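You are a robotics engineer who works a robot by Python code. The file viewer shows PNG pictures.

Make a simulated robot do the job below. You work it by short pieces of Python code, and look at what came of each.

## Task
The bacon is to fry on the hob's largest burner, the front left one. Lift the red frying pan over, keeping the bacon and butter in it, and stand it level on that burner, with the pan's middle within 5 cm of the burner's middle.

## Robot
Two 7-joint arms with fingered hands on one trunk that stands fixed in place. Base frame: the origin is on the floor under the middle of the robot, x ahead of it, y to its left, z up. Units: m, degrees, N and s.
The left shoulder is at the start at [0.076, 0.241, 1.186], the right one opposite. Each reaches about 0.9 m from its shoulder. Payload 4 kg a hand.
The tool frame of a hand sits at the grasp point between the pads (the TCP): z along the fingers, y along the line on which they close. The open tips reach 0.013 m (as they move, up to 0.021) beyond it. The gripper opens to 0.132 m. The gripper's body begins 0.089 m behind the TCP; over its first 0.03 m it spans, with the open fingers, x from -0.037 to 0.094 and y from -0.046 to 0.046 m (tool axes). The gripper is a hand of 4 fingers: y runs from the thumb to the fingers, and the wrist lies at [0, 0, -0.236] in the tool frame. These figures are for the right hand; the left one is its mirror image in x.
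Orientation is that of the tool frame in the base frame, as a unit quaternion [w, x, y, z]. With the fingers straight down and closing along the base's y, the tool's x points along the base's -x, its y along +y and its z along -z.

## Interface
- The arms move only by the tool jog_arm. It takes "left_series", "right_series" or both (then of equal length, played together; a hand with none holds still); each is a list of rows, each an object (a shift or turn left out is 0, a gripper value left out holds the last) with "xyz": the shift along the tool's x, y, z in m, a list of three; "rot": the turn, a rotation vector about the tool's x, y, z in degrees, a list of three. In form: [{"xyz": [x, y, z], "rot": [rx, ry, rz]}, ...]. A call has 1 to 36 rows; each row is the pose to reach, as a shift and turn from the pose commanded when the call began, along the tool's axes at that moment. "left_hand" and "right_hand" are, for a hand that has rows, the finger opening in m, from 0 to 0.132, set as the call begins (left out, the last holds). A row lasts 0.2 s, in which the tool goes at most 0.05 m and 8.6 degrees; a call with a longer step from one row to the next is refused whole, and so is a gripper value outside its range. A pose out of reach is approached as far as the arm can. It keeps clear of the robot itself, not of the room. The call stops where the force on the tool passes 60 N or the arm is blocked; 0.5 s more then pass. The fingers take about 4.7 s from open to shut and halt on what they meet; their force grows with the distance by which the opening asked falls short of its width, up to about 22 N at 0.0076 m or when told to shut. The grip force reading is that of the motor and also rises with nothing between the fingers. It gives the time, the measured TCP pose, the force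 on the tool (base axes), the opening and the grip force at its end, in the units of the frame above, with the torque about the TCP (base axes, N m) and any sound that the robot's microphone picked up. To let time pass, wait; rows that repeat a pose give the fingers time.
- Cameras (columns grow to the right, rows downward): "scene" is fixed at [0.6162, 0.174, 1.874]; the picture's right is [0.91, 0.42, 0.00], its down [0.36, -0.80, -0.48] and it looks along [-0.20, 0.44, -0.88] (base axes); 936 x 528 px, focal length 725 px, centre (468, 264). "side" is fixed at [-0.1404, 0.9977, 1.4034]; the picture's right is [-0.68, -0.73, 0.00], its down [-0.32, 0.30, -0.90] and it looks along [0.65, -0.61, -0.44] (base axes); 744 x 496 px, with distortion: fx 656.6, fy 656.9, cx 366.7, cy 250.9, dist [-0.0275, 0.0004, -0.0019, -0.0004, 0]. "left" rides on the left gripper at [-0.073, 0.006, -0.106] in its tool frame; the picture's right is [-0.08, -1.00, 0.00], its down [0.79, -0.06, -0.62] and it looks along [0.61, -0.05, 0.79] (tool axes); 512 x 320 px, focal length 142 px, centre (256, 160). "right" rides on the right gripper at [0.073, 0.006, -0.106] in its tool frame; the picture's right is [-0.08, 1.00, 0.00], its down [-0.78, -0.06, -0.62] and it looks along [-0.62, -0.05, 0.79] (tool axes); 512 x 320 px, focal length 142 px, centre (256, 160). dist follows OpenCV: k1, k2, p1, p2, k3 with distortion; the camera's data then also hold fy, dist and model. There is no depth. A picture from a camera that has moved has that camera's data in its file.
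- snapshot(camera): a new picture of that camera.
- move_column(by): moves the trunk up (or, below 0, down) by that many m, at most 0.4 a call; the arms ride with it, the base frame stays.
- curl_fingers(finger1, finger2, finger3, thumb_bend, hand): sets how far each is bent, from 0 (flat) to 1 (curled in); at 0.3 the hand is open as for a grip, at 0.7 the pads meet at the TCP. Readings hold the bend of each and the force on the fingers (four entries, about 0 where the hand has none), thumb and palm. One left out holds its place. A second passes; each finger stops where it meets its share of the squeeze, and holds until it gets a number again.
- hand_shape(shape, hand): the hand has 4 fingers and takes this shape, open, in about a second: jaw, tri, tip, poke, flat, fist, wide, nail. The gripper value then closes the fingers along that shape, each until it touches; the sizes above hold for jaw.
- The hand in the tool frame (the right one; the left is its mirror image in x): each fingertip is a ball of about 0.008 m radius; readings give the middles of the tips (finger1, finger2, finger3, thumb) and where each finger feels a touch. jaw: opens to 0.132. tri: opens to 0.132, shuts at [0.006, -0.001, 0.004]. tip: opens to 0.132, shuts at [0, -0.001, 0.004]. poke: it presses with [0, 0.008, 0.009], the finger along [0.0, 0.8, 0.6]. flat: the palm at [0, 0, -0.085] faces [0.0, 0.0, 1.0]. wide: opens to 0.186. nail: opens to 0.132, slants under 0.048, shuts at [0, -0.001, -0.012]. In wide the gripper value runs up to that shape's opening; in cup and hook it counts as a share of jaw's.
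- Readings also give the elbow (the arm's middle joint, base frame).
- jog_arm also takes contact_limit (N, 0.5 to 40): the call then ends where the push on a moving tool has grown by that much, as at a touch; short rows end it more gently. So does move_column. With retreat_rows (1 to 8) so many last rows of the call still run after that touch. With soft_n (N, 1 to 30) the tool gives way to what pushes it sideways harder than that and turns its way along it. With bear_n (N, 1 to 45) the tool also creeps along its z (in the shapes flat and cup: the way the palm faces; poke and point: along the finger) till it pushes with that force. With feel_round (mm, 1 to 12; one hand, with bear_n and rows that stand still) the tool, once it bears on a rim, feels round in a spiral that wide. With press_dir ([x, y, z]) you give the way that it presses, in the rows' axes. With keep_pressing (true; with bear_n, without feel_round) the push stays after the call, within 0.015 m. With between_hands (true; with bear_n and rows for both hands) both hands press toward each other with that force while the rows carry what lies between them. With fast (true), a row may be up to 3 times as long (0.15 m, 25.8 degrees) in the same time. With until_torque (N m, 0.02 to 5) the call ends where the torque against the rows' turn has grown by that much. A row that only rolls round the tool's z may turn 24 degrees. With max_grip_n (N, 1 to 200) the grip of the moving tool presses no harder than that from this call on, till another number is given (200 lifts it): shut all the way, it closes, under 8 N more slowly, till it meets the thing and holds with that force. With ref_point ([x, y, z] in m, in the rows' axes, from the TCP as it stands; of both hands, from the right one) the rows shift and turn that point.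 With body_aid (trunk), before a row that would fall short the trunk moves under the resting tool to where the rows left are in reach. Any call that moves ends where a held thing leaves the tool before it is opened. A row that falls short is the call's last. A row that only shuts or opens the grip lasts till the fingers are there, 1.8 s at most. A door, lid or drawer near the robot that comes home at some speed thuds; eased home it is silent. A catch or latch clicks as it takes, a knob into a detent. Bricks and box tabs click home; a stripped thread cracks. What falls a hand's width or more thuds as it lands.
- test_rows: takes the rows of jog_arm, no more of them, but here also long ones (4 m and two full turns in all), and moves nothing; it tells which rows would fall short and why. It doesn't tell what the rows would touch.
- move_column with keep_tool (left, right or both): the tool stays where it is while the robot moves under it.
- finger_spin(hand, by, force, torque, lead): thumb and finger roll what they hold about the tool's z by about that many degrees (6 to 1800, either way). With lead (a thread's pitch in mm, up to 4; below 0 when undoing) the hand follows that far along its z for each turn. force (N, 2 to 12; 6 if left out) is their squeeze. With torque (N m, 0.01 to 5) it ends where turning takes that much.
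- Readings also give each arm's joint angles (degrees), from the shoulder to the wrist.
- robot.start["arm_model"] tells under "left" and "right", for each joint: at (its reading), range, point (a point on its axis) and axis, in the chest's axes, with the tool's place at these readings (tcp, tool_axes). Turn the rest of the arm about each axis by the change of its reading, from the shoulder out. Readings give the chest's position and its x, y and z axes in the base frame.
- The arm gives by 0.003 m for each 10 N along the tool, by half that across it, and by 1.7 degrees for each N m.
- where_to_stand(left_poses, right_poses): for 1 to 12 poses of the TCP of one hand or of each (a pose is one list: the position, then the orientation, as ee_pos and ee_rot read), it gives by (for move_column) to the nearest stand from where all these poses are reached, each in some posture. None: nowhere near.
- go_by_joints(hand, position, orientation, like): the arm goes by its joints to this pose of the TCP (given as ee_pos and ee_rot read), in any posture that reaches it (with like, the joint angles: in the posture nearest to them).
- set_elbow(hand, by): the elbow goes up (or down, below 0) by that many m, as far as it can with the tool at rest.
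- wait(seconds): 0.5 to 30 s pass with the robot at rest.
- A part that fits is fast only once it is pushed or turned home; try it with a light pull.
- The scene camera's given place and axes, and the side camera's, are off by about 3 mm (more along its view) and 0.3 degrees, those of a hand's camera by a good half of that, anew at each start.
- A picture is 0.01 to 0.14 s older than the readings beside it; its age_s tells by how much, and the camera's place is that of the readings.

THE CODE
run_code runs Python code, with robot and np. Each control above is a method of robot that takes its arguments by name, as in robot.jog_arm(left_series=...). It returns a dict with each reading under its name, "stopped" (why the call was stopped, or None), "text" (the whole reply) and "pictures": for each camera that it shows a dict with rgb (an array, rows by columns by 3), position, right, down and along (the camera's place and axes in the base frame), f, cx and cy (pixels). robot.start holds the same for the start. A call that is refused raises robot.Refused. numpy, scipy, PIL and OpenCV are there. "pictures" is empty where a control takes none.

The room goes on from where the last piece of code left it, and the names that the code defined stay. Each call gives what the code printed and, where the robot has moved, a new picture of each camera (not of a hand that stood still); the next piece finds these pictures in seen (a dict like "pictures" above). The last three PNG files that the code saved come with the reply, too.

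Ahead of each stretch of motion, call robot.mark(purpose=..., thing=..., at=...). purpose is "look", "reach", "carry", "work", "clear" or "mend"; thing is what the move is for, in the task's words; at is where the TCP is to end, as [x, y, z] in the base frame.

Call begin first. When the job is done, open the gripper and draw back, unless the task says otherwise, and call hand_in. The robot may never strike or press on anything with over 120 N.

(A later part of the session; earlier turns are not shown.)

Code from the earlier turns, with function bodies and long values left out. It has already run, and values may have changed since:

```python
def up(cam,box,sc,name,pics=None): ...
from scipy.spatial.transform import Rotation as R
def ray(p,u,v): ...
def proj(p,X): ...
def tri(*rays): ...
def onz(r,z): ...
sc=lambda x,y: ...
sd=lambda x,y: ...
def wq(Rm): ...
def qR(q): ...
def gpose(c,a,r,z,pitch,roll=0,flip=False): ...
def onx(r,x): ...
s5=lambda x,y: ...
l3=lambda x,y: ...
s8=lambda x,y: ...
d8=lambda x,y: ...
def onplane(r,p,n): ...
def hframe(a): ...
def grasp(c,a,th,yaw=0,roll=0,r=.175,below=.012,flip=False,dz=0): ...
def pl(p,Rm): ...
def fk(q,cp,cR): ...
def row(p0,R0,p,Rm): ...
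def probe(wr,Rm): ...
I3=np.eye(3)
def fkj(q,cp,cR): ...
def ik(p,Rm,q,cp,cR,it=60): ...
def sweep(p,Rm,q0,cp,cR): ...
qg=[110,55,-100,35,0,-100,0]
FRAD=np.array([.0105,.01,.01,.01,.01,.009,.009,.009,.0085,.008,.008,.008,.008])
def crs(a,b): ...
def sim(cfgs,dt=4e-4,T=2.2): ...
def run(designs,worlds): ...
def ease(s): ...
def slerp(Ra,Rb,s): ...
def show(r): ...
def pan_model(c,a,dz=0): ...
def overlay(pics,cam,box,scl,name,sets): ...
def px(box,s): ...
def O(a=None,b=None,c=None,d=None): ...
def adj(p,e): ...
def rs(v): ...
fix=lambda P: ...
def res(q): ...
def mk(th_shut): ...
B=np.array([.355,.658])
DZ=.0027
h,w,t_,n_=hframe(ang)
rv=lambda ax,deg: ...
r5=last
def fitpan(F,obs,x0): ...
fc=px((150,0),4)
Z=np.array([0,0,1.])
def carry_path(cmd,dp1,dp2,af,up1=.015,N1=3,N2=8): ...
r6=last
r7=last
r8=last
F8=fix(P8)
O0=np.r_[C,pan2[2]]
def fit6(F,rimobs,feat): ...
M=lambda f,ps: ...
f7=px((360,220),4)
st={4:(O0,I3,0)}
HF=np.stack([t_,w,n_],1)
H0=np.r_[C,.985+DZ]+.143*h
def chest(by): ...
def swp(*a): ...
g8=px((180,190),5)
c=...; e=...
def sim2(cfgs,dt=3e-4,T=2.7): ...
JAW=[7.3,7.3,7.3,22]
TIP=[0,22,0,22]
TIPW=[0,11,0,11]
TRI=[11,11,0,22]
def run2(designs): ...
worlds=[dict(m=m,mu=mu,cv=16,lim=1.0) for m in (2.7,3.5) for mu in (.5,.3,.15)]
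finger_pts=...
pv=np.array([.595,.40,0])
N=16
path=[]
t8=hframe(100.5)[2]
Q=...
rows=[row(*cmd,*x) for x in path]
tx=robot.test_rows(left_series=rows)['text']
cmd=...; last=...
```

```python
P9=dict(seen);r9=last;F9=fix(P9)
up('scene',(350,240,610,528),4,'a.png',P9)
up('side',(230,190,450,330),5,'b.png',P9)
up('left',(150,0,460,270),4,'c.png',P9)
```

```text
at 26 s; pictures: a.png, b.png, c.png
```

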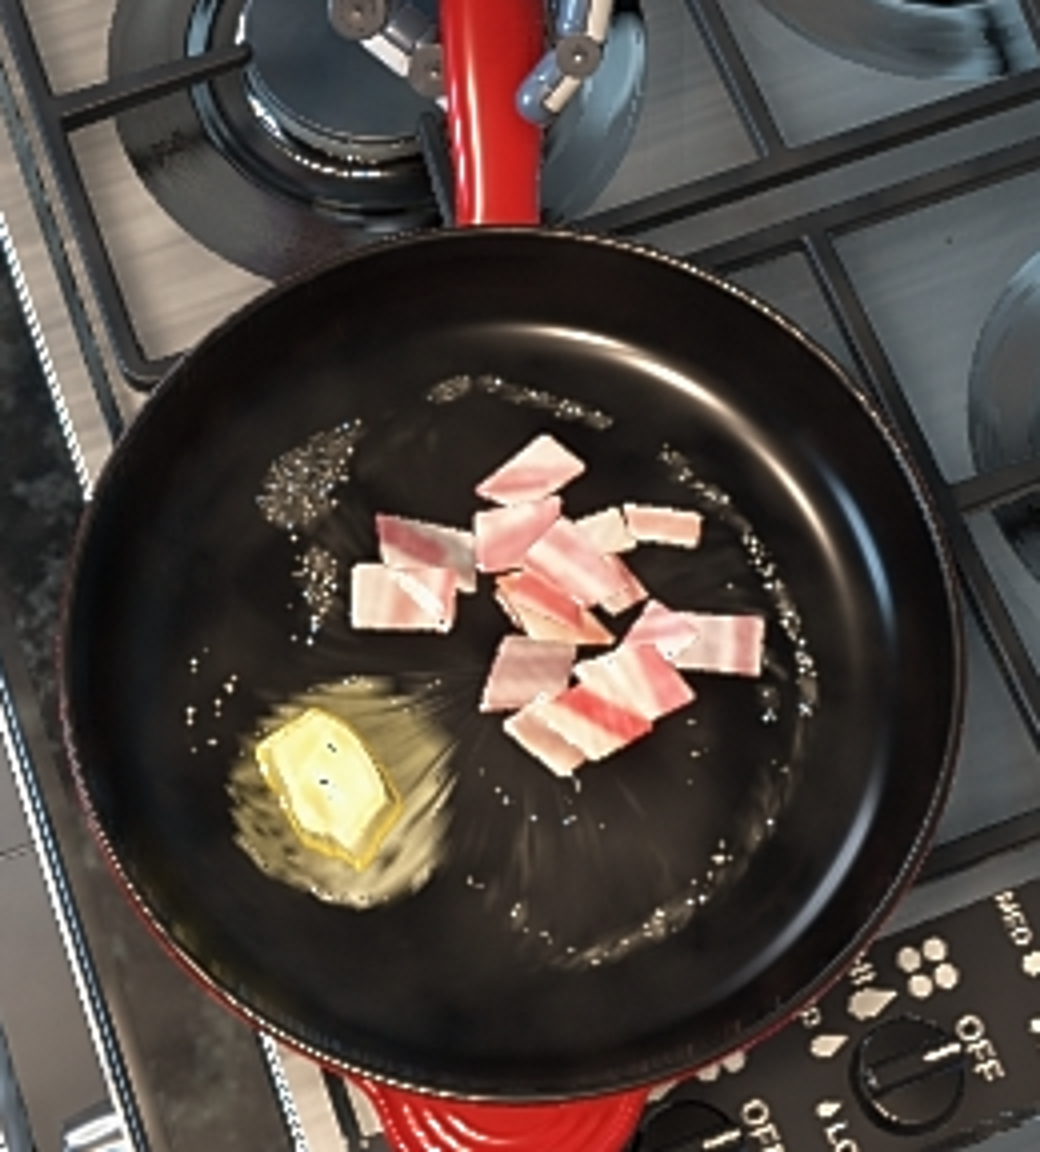

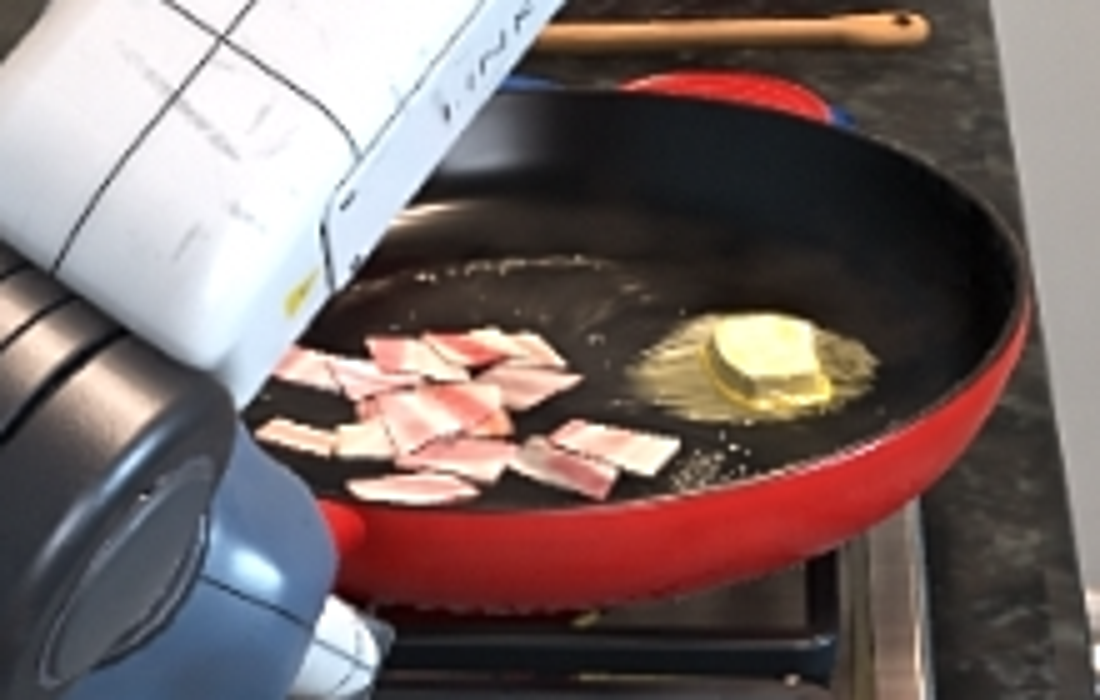

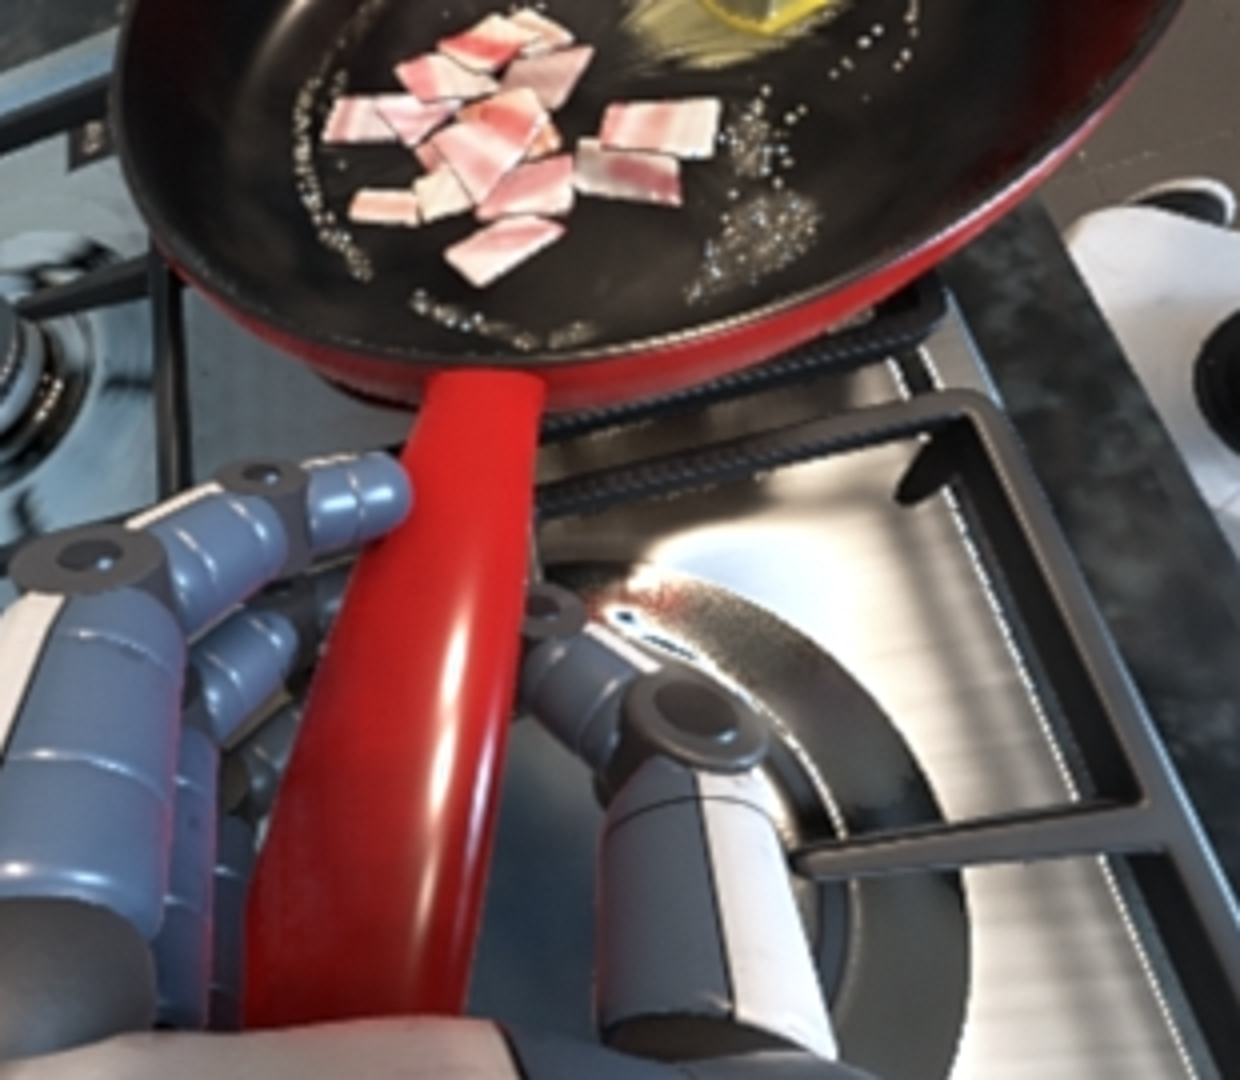

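```python
f9=px((350,240),4);g9=px((230,190),5)
st[9]=fit6(F9,{'left':M(fc,[(122,20),(112,120),(150,235),(240,310),(350,348),(500,362),(660,342),(800,300),(950,226),(1080,125),(1170,15)]),'side':M(g9,[(560,92),(760,108),(950,175),(1026,285),(950,395),(780,473),(600,507),(420,508)]),
 'scene':M(f9,[(500,229),(700,268),(870,410),(958,640),(910,865),(760,1035),(520,1102),(290,1040),(120,860),(68,660),(140,425),(300,275)])},
  {'left':M(fc,[(565,231),(480,287),(444,258),(721,100),(714,156),(323,141),(338,99)]),'scene':M(f9,[(475,491),(545,433),(586,467),(352,628),(352,565),(765,617),(761,675)]),'side':M(g9,[(482,492)])+[None,None]+M(g9,[(681,441),(653,476)])})
c,Q,e=st[9];a9=np.degrees(np.arctan2(*(Q@h)[:2][::-1]));print(c,Q[:,2],a9,e)
Lp=np.array(last['left_ee_pos']);LR=qR(last['left_ee_rot'])
print('handle lift at r=.18',(c+Q@(H0+.04*t_-O0))[2]-(H0+.04*t_)[2]);A=LR.T@Q@HF;print(A,np.degrees(np.arctan2(-A[2,0],A[0,0])),LR.T@(c+Q@(H0-O0)-Lp))
```

```text
[0.5074 0.4442 0.9948] [ 0.0199 -0.0023  0.9998] 116.71004304736474 0.6801604303187866
handle lift at r=.18 0.0038858920149118514
[[ 0.4736  0.1335 -0.8706]
 [ 0.172   0.9554  0.2401]
 [-0.8638  0.2634 -0.4296]] 61.26239805283592 [-0.0363 -0.0131  0.0384]
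at 26 s; pictures: none, as the robot has not moved
```

```python
path=[(cmd[0]+np.array([0,0,-.008])*s,cmd[1]) for s in (.3,.7,1)]
robot.mark(purpose='mend',thing='red frying pan',at=[float(x) for x in path[-1][0]])
last=robot.jog_arm(left_series=[row(*cmd,*x) for x in path]);show(last);cmd=path[-1]
if last['left_force'][2]>-8:
    last=robot.hand_shape(shape='tip',hand='left');show(last)
```

```text
stopped: None
time_s: 27.2
left_ee_pos: [0.4246, 0.622, 0.989]
left_ee_rot: [0.426, 0.475, 0.764, -0.097]
left_force: [-0.5, 1.6, 1.3]
left_moment: [1.09, -0.3, -0.49]
left_grip_width: 0.0066
left_finger_force: 22.0
left_shape: jaw
left_bend: [0.69, 0.68, 0.73, 0.69]
left_finger forces: [19.4, 3.2, 17.7, 0.0, 38.4, 1.5]
left_fingertips: [[-0.0233, 0.0113, 0.0029], [0.0001, 0.0129, 0.0039], [0.0228, 0.002, 0.0007], [0.0003, -0.012, 0.0045]]
left_touch: [[-0.0189, 0.0089, 0.0046], [-0.0039, 0.0114, -0.0025], [0.0263, 0.0277, -0.0699], [-0.005, -0.0166, -0.0154]]
left_joint angles: [154.3, 38.9, -69.6, 81.0, 65.6, -97.0, -75.3]
left_elbow: [0.2877, 0.4782, 1.2962]
left joints allow a turn about the tool's z of: [100.0, -250.0]
trunk travel left (down, up): [-0.129, 0.222]
chest position: [0.0993, -0.0015, 1.1185]
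chest axes: [[0.9648, 0.0, -0.2628], [0.0, 1.0, 0.0001], [0.2628, -0.0002, 0.9648]]
stopped: None
time_s: 28.1
left_ee_pos: [0.4233, 0.6208, 0.9848]
left_ee_rot: [0.415, 0.474, 0.772, -0.085]
left_force: [0.0, 0.1, 2.3]
left_moment: [0.23, 0.09, 0.12]
left_grip_width: 0.1308
left_finger_force: 0.2
left_shape: tip
left_bend: [0.1, 0.32, 0.04, 0.32]
left_finger forces: [0.1, 0.1, 0.2, 0.0, 0.1, 2.9]
left_fingertips: [[-0.0229, 0.095, -0.005], [-0.0002, 0.0708, 0.006], [0.023, 0.0986, -0.0089], [-0.0003, -0.0675, 0.0073]]
left_joint angles: [154.3, 37.5, -70.0, 83.0, 66.0, -94.9, -75.9]
left_elbow: [0.2953, 0.4726, 1.3015]
trunk travel left (down, up): [-0.129, 0.222]
chest position: [0.0994, -0.0014, 1.1182]
chest axes: [[0.9646, 0.0, -0.2636], [0.0, 1.0, 0.0001], [0.2636, -0.0001, 0.9646]]
at 28 s; pictures: scene, left, side
```

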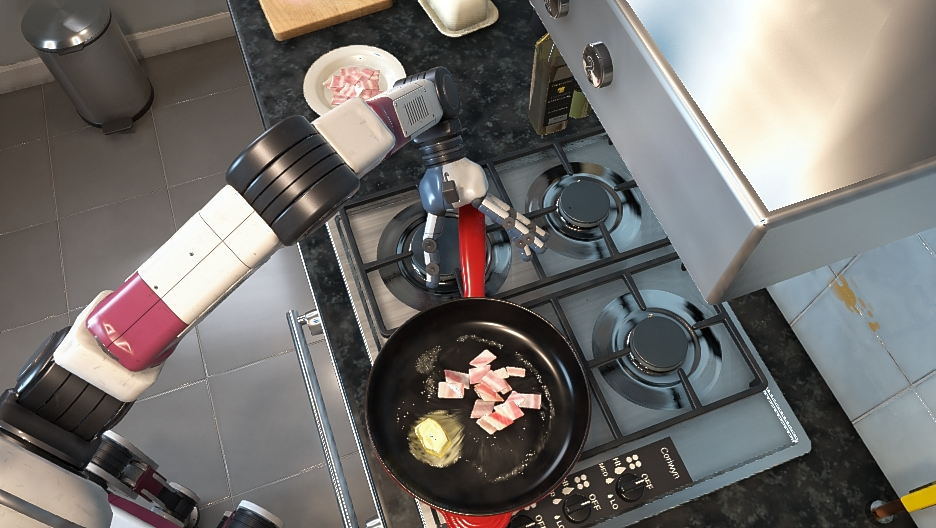

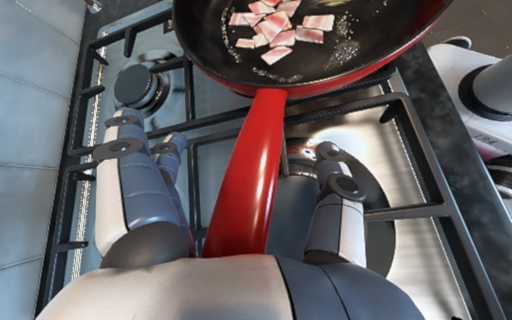

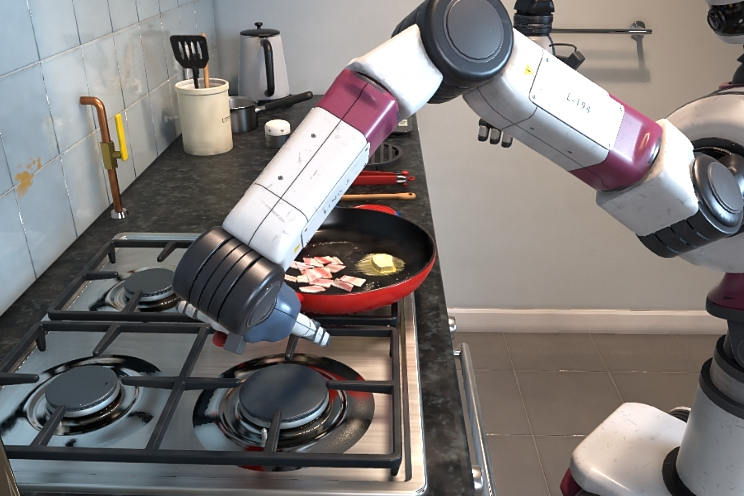

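```python
P10=dict(seen);r10=last;F10=fix(P10)
up('scene',(350,190,610,528),4,'a.png',P10)
up('side',(230,190,450,350),5,'b.png',P10)
up('left',(150,0,460,270),4,'c.png',P10)
```

```text
at 28 s; pictures: a.png, b.png, c.png
```

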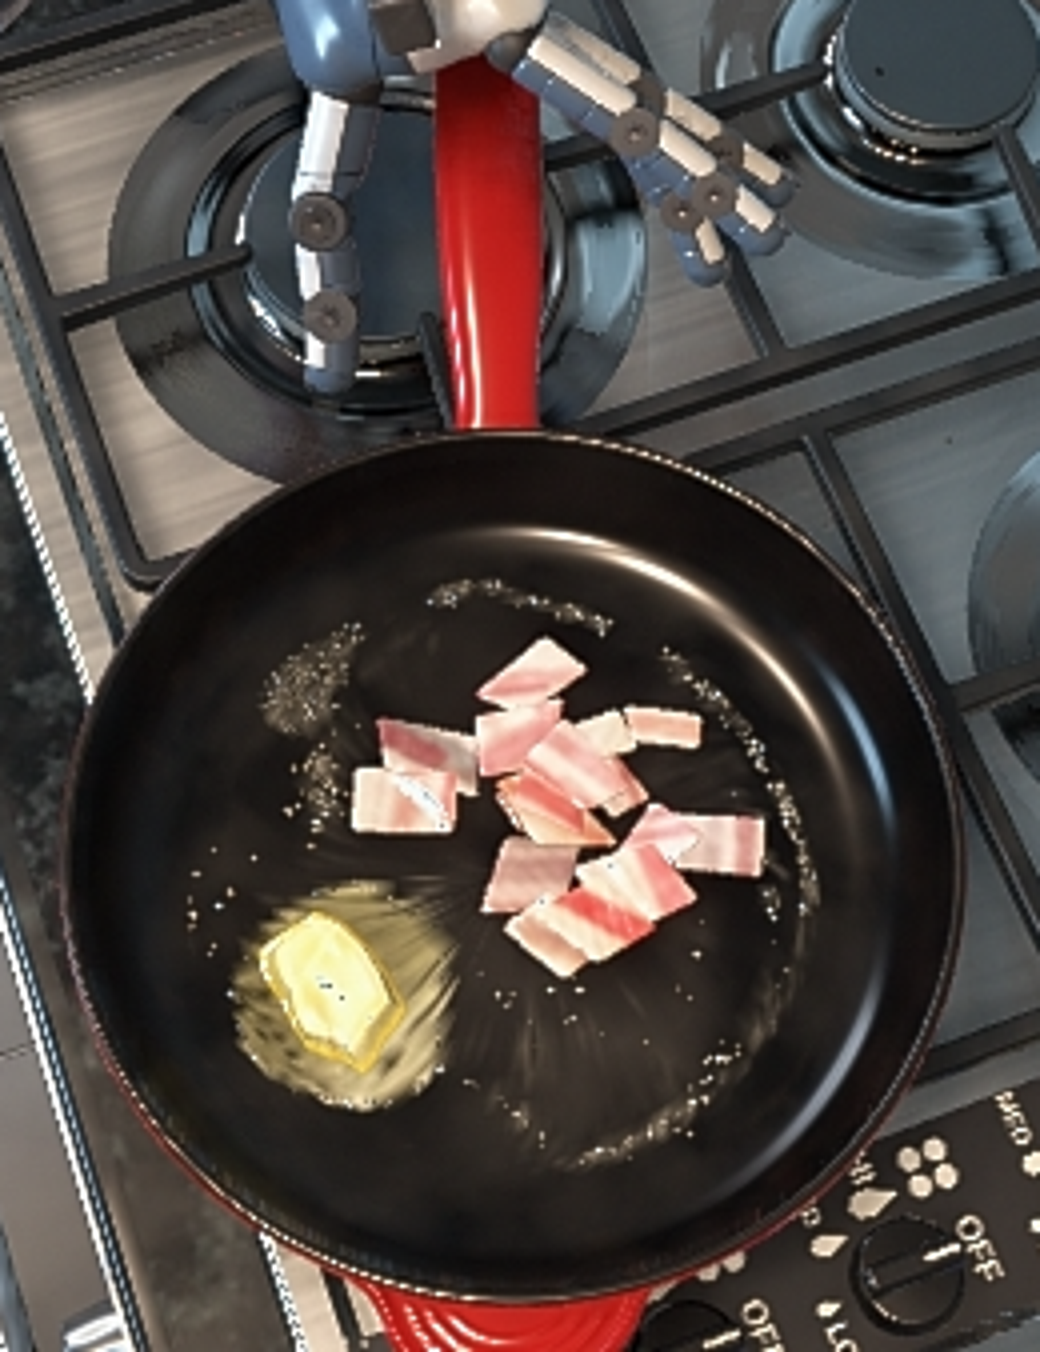

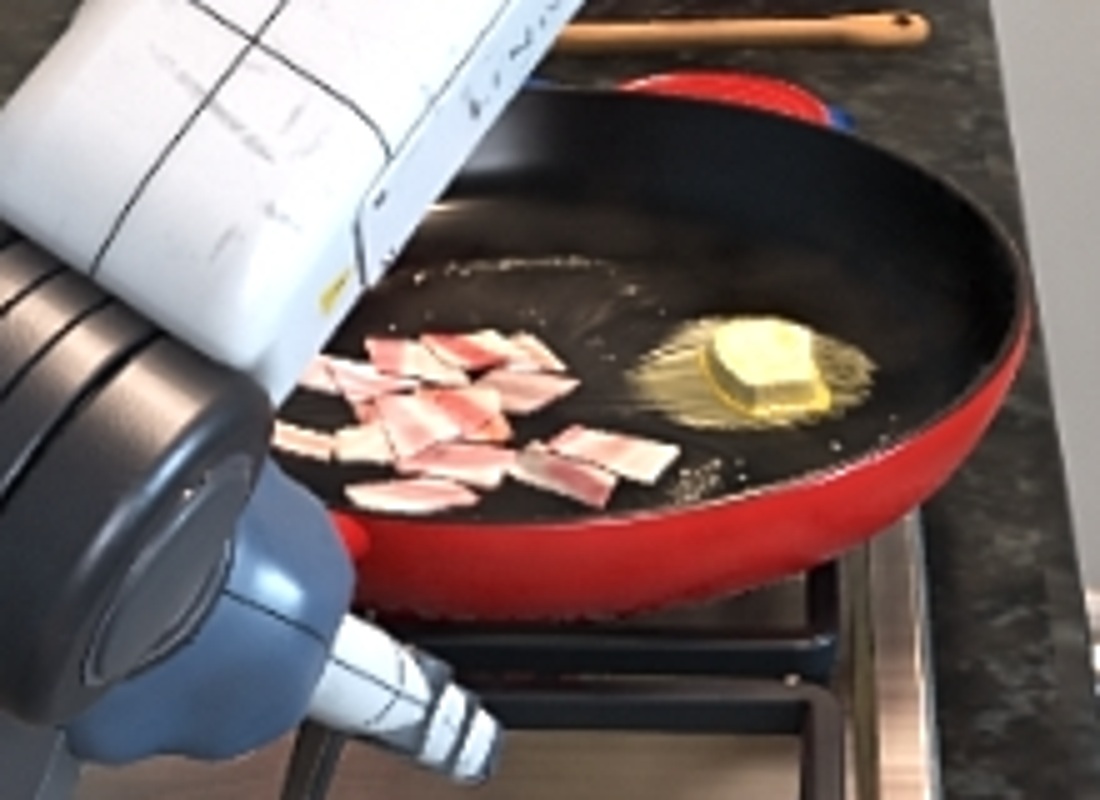

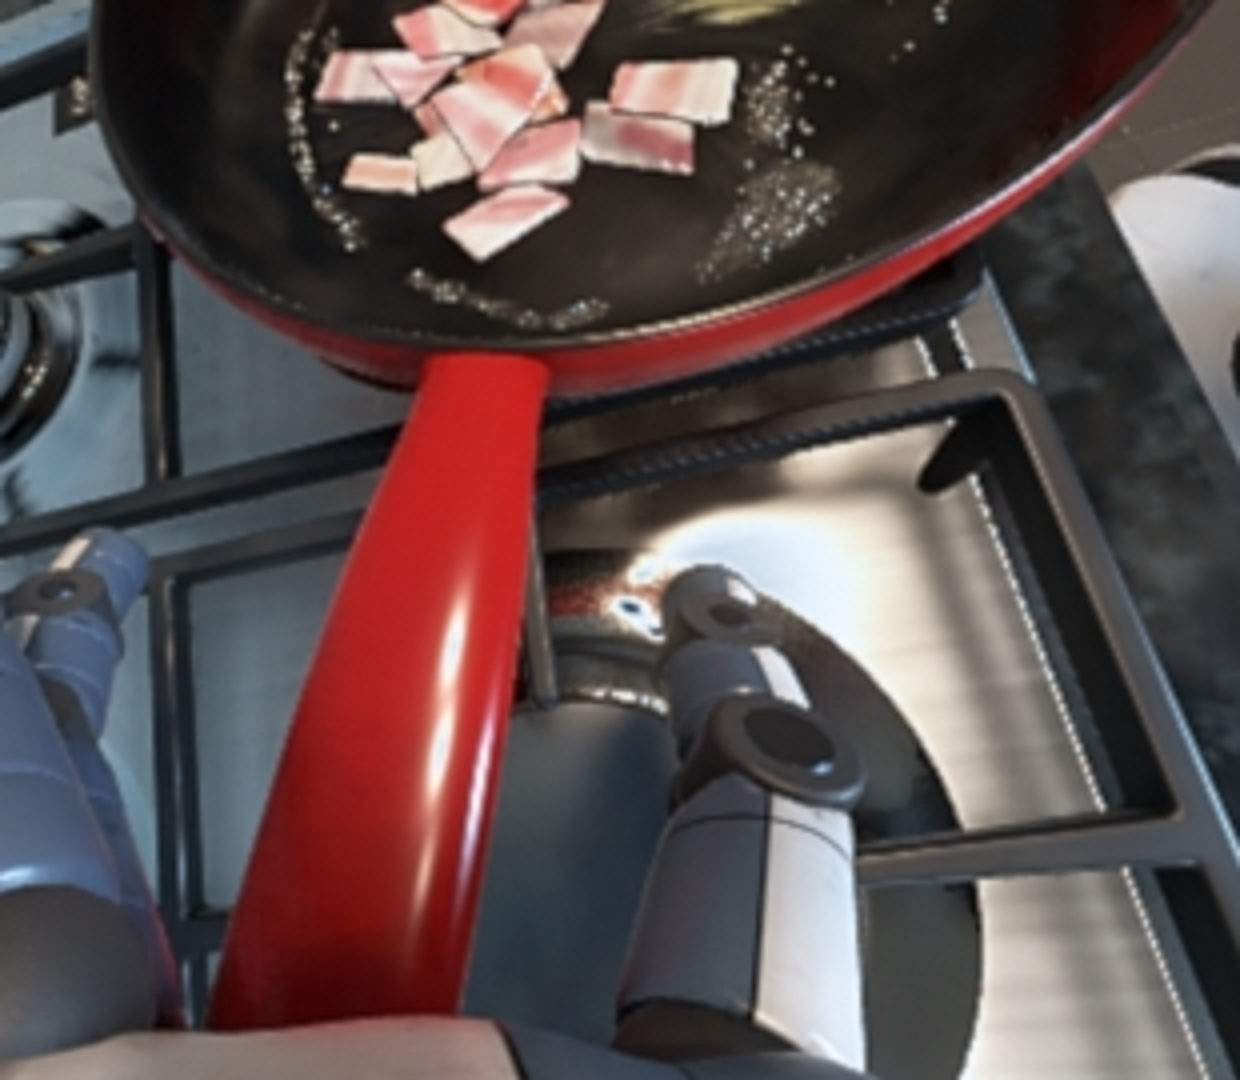

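```python
f10=px((350,190),4)
st[10]=fit6(F10,{'left':M(fc,[(92,20),(104,130),(160,225),(260,302),(380,337),(520,347),(660,333),(800,295),(950,228),(1080,138),(1195,20)]),'side':M(g9,[(560,92),(760,109),(950,180),(1026,290),(950,405),(780,484),(600,519),(420,520)]),
 'scene':M(f10,[(500,432),(700,471),(870,612),(958,840),(910,1065),(760,1235),(520,1301),(290,1240),(120,1058),(70,860),(140,632),(300,480)])},
  {'left':M(fc,[(571,202),(480,262),(442,227),(738,59),(731,123),(313,101),(333,52)]),'scene':M(f10,[(476,695),(546,636),(587,670),(353,831),(354,769),(765,819),(761,876)]),'side':M(g9,[(480,499)])+[None,None]+M(g9,[(681,448),(651,485)])})
c,Q,e=st[10];a10=np.degrees(np.arctan2(*(Q@h)[:2][::-1]));print(c,Q[:,2],a10,e)
Lp=np.array(last['left_ee_pos']);LR=qR(last['left_ee_rot'])
A=LR.T@Q@HF;root=LR.T@(c+Q@(H0-O0)-Lp);print(A,np.degrees(np.arctan2(-A[2,0],A[0,0])),root,'axis at palm',root+A[:,0]*(-.089-root[2])/A[2,0])
C2=c[:2].copy()
for th,b in ((60,.016),(60.5,.016),(61,.015)):
    p,Rm=grasp(C2,a10,th,1,3,r=.162,below=b,dz=DZ);h2,w2,t2,n2=hframe(a10)
    ro=Rm.T@(np.r_[C2,.985+DZ]+.143*h2-p);ax=Rm.T@t2;print(th,b,p,ro+ax*(-.089-ro[2])/ax[2])
for by in (-.02,0,.02):
    cp,cR=chest(by);print(by,swp(*grasp(C2,a10,68.5,1,3,r=.162,below=.015,dz=.04),qg,cp,cR),[swp(*grasp(B,a,68.5,1,3,r=.162,below=.015,dz=.04),[160,60,-70,55,0,-100,0],cp,cR) for a in (140,146)])
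overlay(F10,'left',(150,0,460,270),4,'a.png',[(pan_model(C2,a10,DZ),'lime')])
```

```text
[0.5067 0.4444 0.9929] [0.0012 0.0029 1.    ] 116.36452211966395 0.7740964135476889
[[ 0.5135  0.1105 -0.8509]
 [ 0.178   0.9564  0.2317]
 [-0.8394  0.2704 -0.4715]] 58.5414987459007 [-0.038  -0.0092  0.0348] axis at palm [ 0.0378  0.017  -0.089 ]
60 0.016 [0.4322 0.5962 0.9797] [ 0.0358  0.0017 -0.089 ]
60.5 0.016 [0.4322 0.5962 0.9797] [ 0.0348  0.0017 -0.089 ]
61 0.015 [0.4322 0.596  0.9806] [ 0.035   0.0017 -0.089 ]
-0.02 (19.9, [150, 49, -49, 67, 46, -95, -55]) [(1.3, [167, 74, -93, 36, 64, -114, -49]), (5.4, [165, 67, -96, 54, 68, -110, -56])]
0 (22.9, [145, 53, -43, 65, 43, -92, -53]) [(4.8, [165, 76, -88, 36, 59, -110, -48]), (8.5, [161, 68, -92, 54, 66, -106, -56])]
0.02 (26.5, [142, 57, -35, 62, 37, -88, -50]) [(7.6, [161, 78, -82, 35, 56, -107, -48]), (11.6, [158, 70, -88, 53, 64, -103, -55])]
at 28 s; pictures: a.png
```

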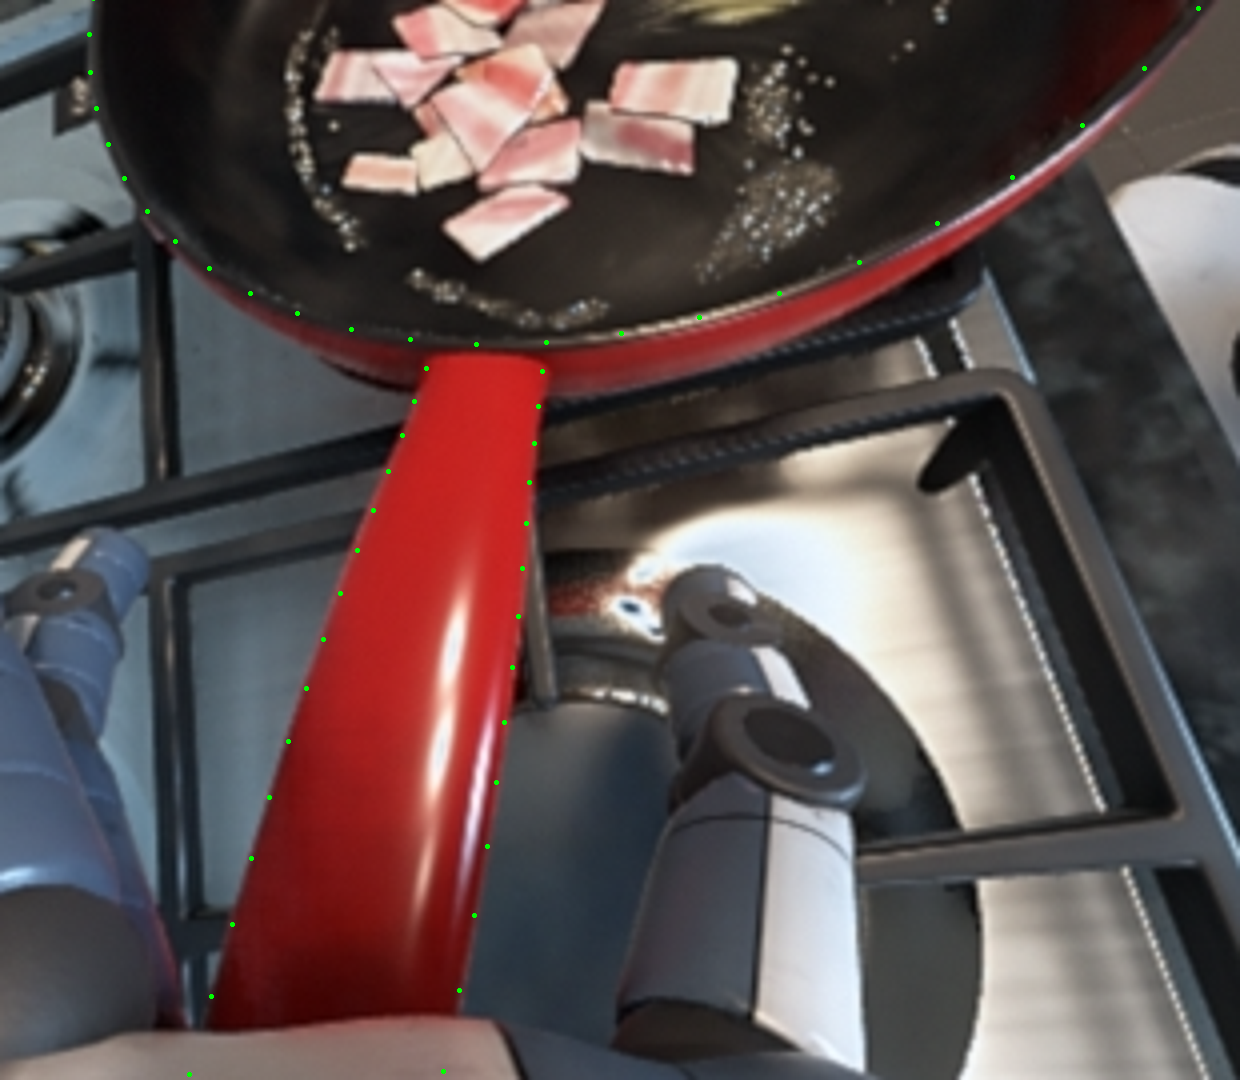

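```python
GK=dict(yaw=1,roll=3,r=.163,below=.016);TH=59.5
pg,Rg=grasp(C2,a10,TH,**GK,dz=DZ)
robot.mark(purpose='mend',thing='red frying pan',at=[float(x) for x in pg])
last=robot.move_column(by=.08);show(last)
Lp=np.array(last['left_ee_pos']);LR=qR(last['left_ee_rot']);cmd=(Lp,LR)
for af in (142,147,152):
  for dth in (7,11):
    ps=[(pg+[0,0,.02],Rg),(pg,Rg),grasp(C2,a10,TH+dth,**GK,dz=.04)]
    for s in (.25,.5,.75,1): ps.append(grasp(C2+(B-C2)*s,a10+(af-a10)*s,TH+dth,**GK,dz=.04))
    ps.append(grasp(B,af,TH+dth,**GK))
    print(af,dth,robot.test_rows(left_series=[row(Lp,LR,*x) for x in ps])['text'].split('\n')[0])
```

```text
stopped: None
time_s: 29.7
left_ee_pos: [0.4248, 0.6204, 1.0637]
left_ee_rot: [0.412, 0.475, 0.772, -0.09]
left_force: [-0.1, -0.2, 0.0]
left_moment: [-0.03, 0.01, 0.0]
left_grip_width: 0.1304
left_finger_force: 0.1
left_shape: tip
left_bend: [0.01, 0.3, 0.02, 0.3]
left_finger forces: [0.1, 0.0, 0.0, 0.0, 0.0, 0.0]
left_fingertips: [[-0.0222, 0.1033, -0.0116], [0.0002, 0.0745, 0.0048], [0.0224, 0.1009, -0.0099], [-0.0004, -0.0759, 0.0033]]
left_joint angles: [169.1, 50.5, -51.3, 77.7, 34.1, -72.6, -53.3]
left_elbow: [0.1437, 0.522, 1.3853]
trunk travel left (down, up): [-0.209, 0.142]
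chest position: [0.0528, -0.0002, 1.1962]
chest axes: [[0.9964, 0.0, -0.0842], [0.0, 1.0, 0.0001], [0.0842, -0.0001, 0.9964]]
142 7 every row is in reach
142 11 every row is in reach
147 7 every row is in reach
147 11 every row is in reach
152 7 every row is in reach
152 11 every row is in reach
at 30 s; pictures: scene, right, left, side
```

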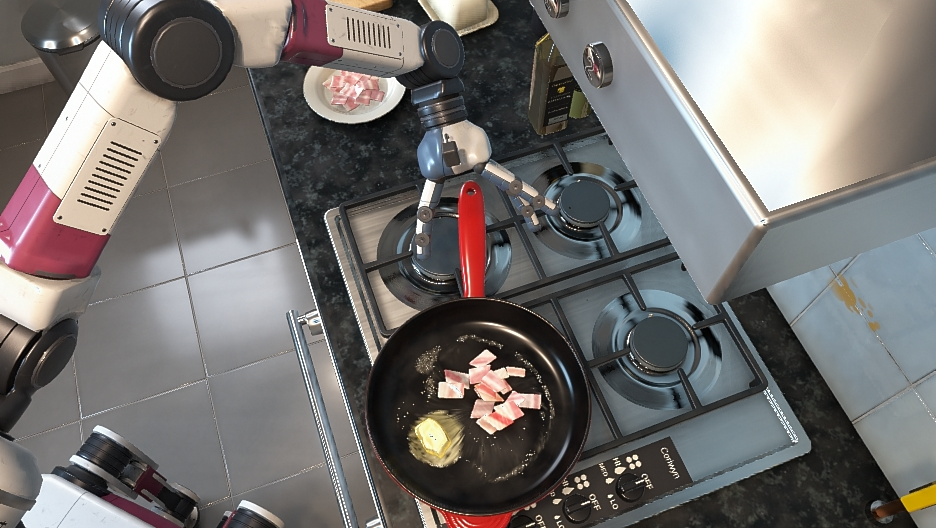

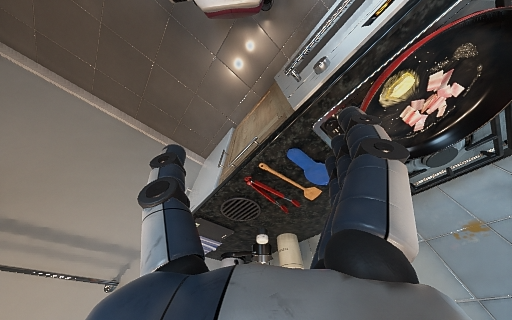

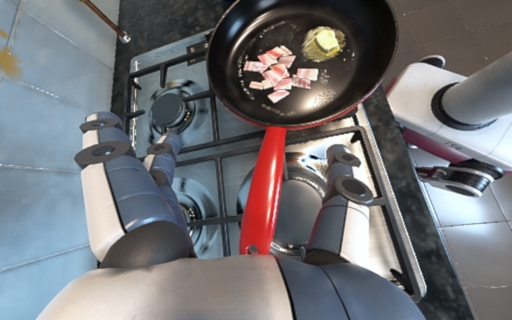

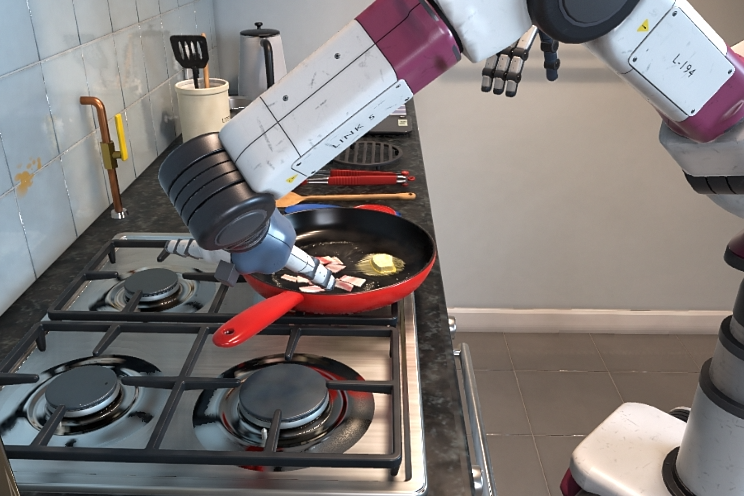

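```python
N=18;path=[]
for i in range(1,N+1):
    s=i/N;k=ease(min(1,s/.7));z=1-(1-s)**1.3
    path.append((Lp+(pg-Lp)*[k,k,z],slerp(LR,Rg,k)))
robot.mark(purpose='reach',thing='red frying pan',at=[float(x) for x in pg])
last=robot.jog_arm(left_series=[row(*cmd,*x) for x in path],left_hand=.055,contact_limit=3);show(last);cmd=path[-1];print(pg,wq(Rg))
```

```text
stopped: None
time_s: 34.2
left_ee_pos: [0.4324, 0.5981, 0.9804]
left_ee_rot: [0.355, 0.491, 0.774, -0.183]
left_force: [0.0, -0.2, 2.7]
left_moment: [0.2, 0.1, 0.0]
left_grip_width: 0.055
left_finger_force: 0.1
left_shape: tip
left_bend: [0.01, 0.54, 0.01, 0.53]
left_finger forces: [0.0, 0.0, 0.0, 0.1, 0.0, 2.2]
left_fingertips: [[-0.0232, 0.1014, -0.0122], [0.0, 0.0357, 0.0052], [0.023, 0.101, -0.012], [0.0001, -0.0372, 0.0048]]
left_joint angles: [143.5, 51.8, -40.4, 69.0, 38.2, -80.1, -53.9]
left_elbow: [0.2173, 0.523, 1.3276]
left joints allow a turn about the tool's z of: [140.0, -240.0]
trunk travel left (down, up): [-0.209, 0.142]
chest position: [0.0522, -0.0005, 1.1962]
chest axes: [[0.9965, 0.0, -0.0833], [0.0, 1.0, 0.0001], [0.0833, -0.0001, 0.9965]]
[0.4317 0.5971 0.9799] [0.3527460078208007, 0.49033613390019304, 0.7744880519381676, -0.18790685768039894]
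at 34 s; pictures: scene, left, side
```

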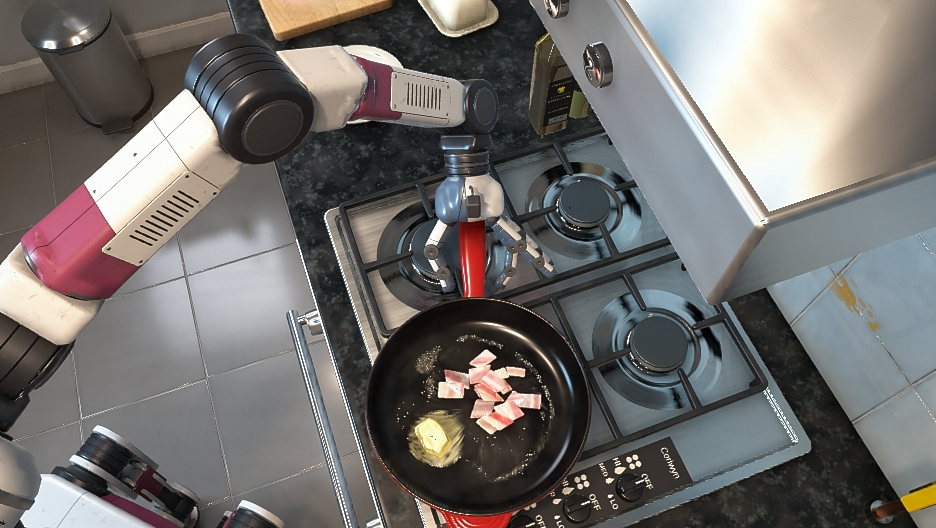

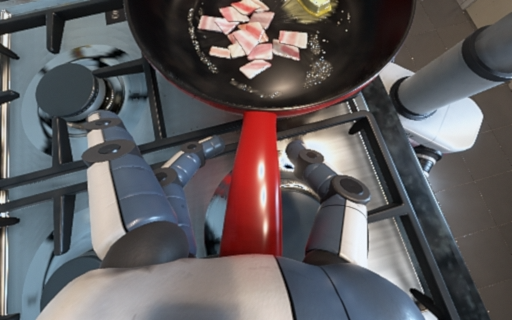

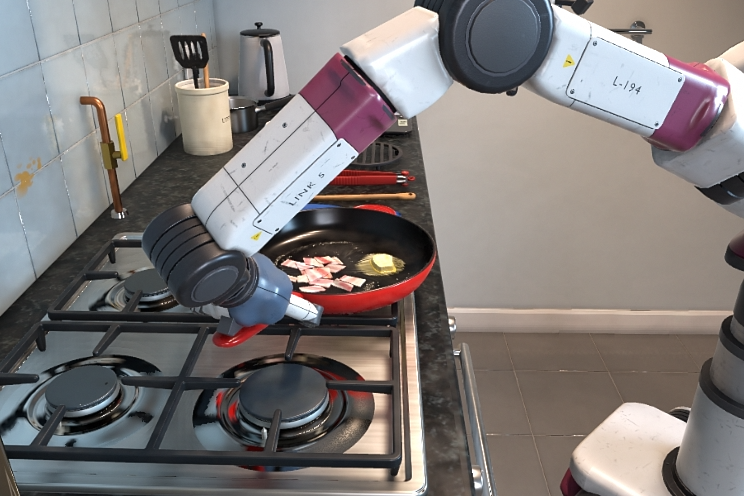

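```python
P11=dict(seen);r11=last
last=robot.jog_arm(left_series=[{},{}],left_hand=0.0);show(last)
Lp=np.array(last['left_ee_pos']);LR=qR(last['left_ee_rot'])
h2,w2,t2,n2=hframe(a10);HF2=np.stack([t2,w2,n2],1);H2=np.r_[C2,.985+DZ]+.143*h2
for tc,tp in zip(last.get('left_touch',[None]*4),last['left_fingertips']):
    print(None if tc is None else (Lp+LR@tc-H2)@HF2,(Lp+LR@tp-H2)@HF2)
```

```text
stopped: None
time_s: 37.5
left_ee_pos: [0.4318, 0.599, 0.9793]
left_ee_rot: [0.352, 0.491, 0.776, -0.181]
left_force: [-1.3, -0.7, -0.4]
left_mean force: [-0.39, -0.24, 1.42]
left_moment: [0.32, 0.19, 0.01]
left_grip_width: 0.0028
left_finger_force: 12.4
left_shape: tip
left_bend: [0.19, 0.73, 0.16, 0.67]
left_finger forces: [0.0, 9.0, 0.1, 0.0, 6.5, 4.4]
left_fingertips: [[-0.0222, 0.0859, -0.0003], [-0.0004, 0.0024, 0.0033], [0.0233, 0.0881, -0.0012], [0.001, -0.0131, 0.0033]]
left_touch: [-, [-0.0033, 0.0057, -0.004], -, [-0.0028, -0.0163, -0.0165]]
left_joint angles: [143.5, 51.5, -40.5, 69.4, 38.1, -79.7, -54.0]
left_elbow: [0.2187, 0.5206, 1.3312]
left joints allow a turn about the tool's z of: [140.0, -240.0]
trunk travel left (down, up): [-0.209, 0.142]
chest position: [0.0522, -0.0003, 1.1961]
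chest axes: [[0.9965, 0.0, -0.0834], [0.0, 1.0, -0.0001], [0.0834, 0.0001, 0.9965]]
None [0.0172 0.0864 0.01  ]
[ 0.0282  0.0069 -0.0092] [ 0.0233  0.0041 -0.0156]
None [ 0.0415  0.0903 -0.0284]
[ 0.0386 -0.0157 -0.0046] [ 0.0237 -0.0113 -0.0178]
at 38 s; pictures: scene, left, side
```

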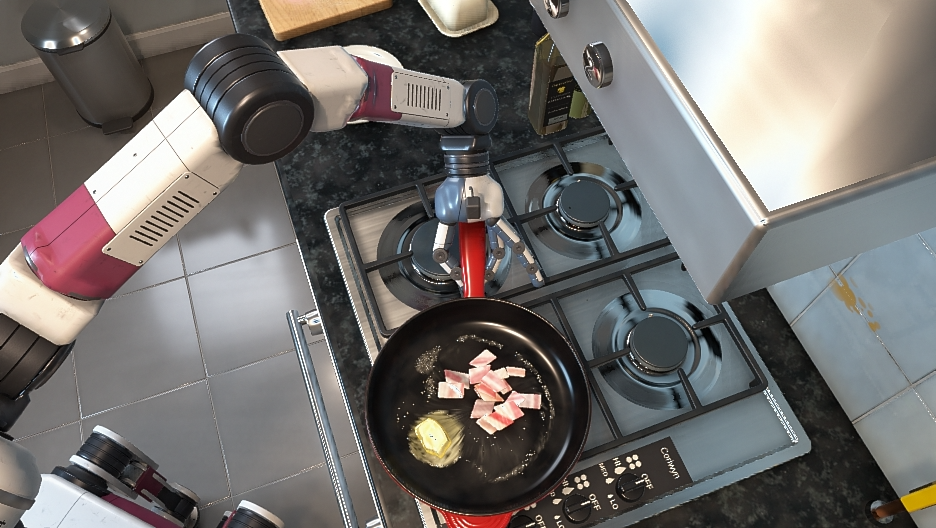

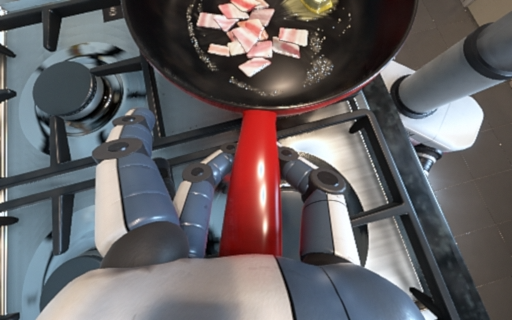

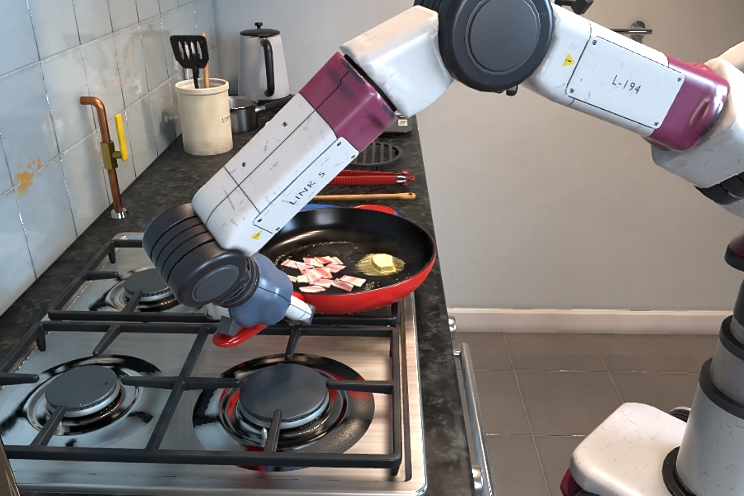

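```python
P12=dict(seen);r12=last;cmdg=cmd
AF=143
pf,Rf=grasp(B,AF,TH,**GK,dz=DZ)
N=10;path=[]
for i in range(1,N+1):
    s=ease(i/N);k=ease(min(1,i/8));path.append((cmd[0]-.009*k*h2+[0,0,.022*s],rv(w2,-7.5*k)@cmd[1]))
robot.mark(purpose='carry',thing='red frying pan',at=[float(x) for x in pf])
last=robot.jog_arm(left_series=[row(*cmd,*x) for x in path]);show(last);cmd=path[-1];print(cmd[0],wq(cmd[1]))
P13={c:robot.snapshot(camera=c)['pictures'][c] for c in ('scene','side','left')};r13=last;F13=fix(P13)
up('scene',(350,190,610,528),4,'a.png',P13)
up('side',(230,190,450,350),5,'b.png',P13)
up('left',(110,0,430,270),4,'c.png',P13)
```

```text
stopped: None
time_s: 40.3
left_ee_pos: [0.4371, 0.5957, 1.0032]
left_ee_rot: [0.401, 0.474, 0.755, -0.213]
left_force: [-0.2, -0.2, -24.0]
left_moment: [3.0, 1.43, -0.04]
left_grip_width: 0.0016
left_finger_force: 21.9
left_shape: tip
left_bend: [0.27, 0.73, 0.27, 0.67]
left_finger forces: [0.0, 36.8, 0.1, 0.0, 35.1, 34.7]
left_fingertips: [[-0.0229, 0.077, 0.0042], [-0.0004, 0.0024, 0.0033], [0.023, 0.0775, 0.0038], [-0.0004, -0.0116, 0.0023]]
left_touch: [-, [-0.0029, 0.0083, -0.0046], -, [-0.0043, -0.0133, -0.0082]]
left_joint angles: [144.9, 54.7, -38.8, 65.9, 38.8, -86.1, -51.6]
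left_elbow: [0.2067, 0.5328, 1.3189]
left joints allow a turn about the tool's z of: [140.0, -230.0]
trunk travel left (down, up): [-0.209, 0.142]
chest position: [0.0533, 0.001, 1.1972]
chest axes: [[0.9964, -0.0001, -0.085], [0.0, 1.0, -0.0014], [0.085, 0.0014, 0.9964]]
[0.4357 0.589  1.0019] [0.4032190455681978, 0.47407286204490934, 0.7515731624541493, -0.21864835751107053]
at 40 s; pictures: scene, left, side, a.png, b.png, c.png
```

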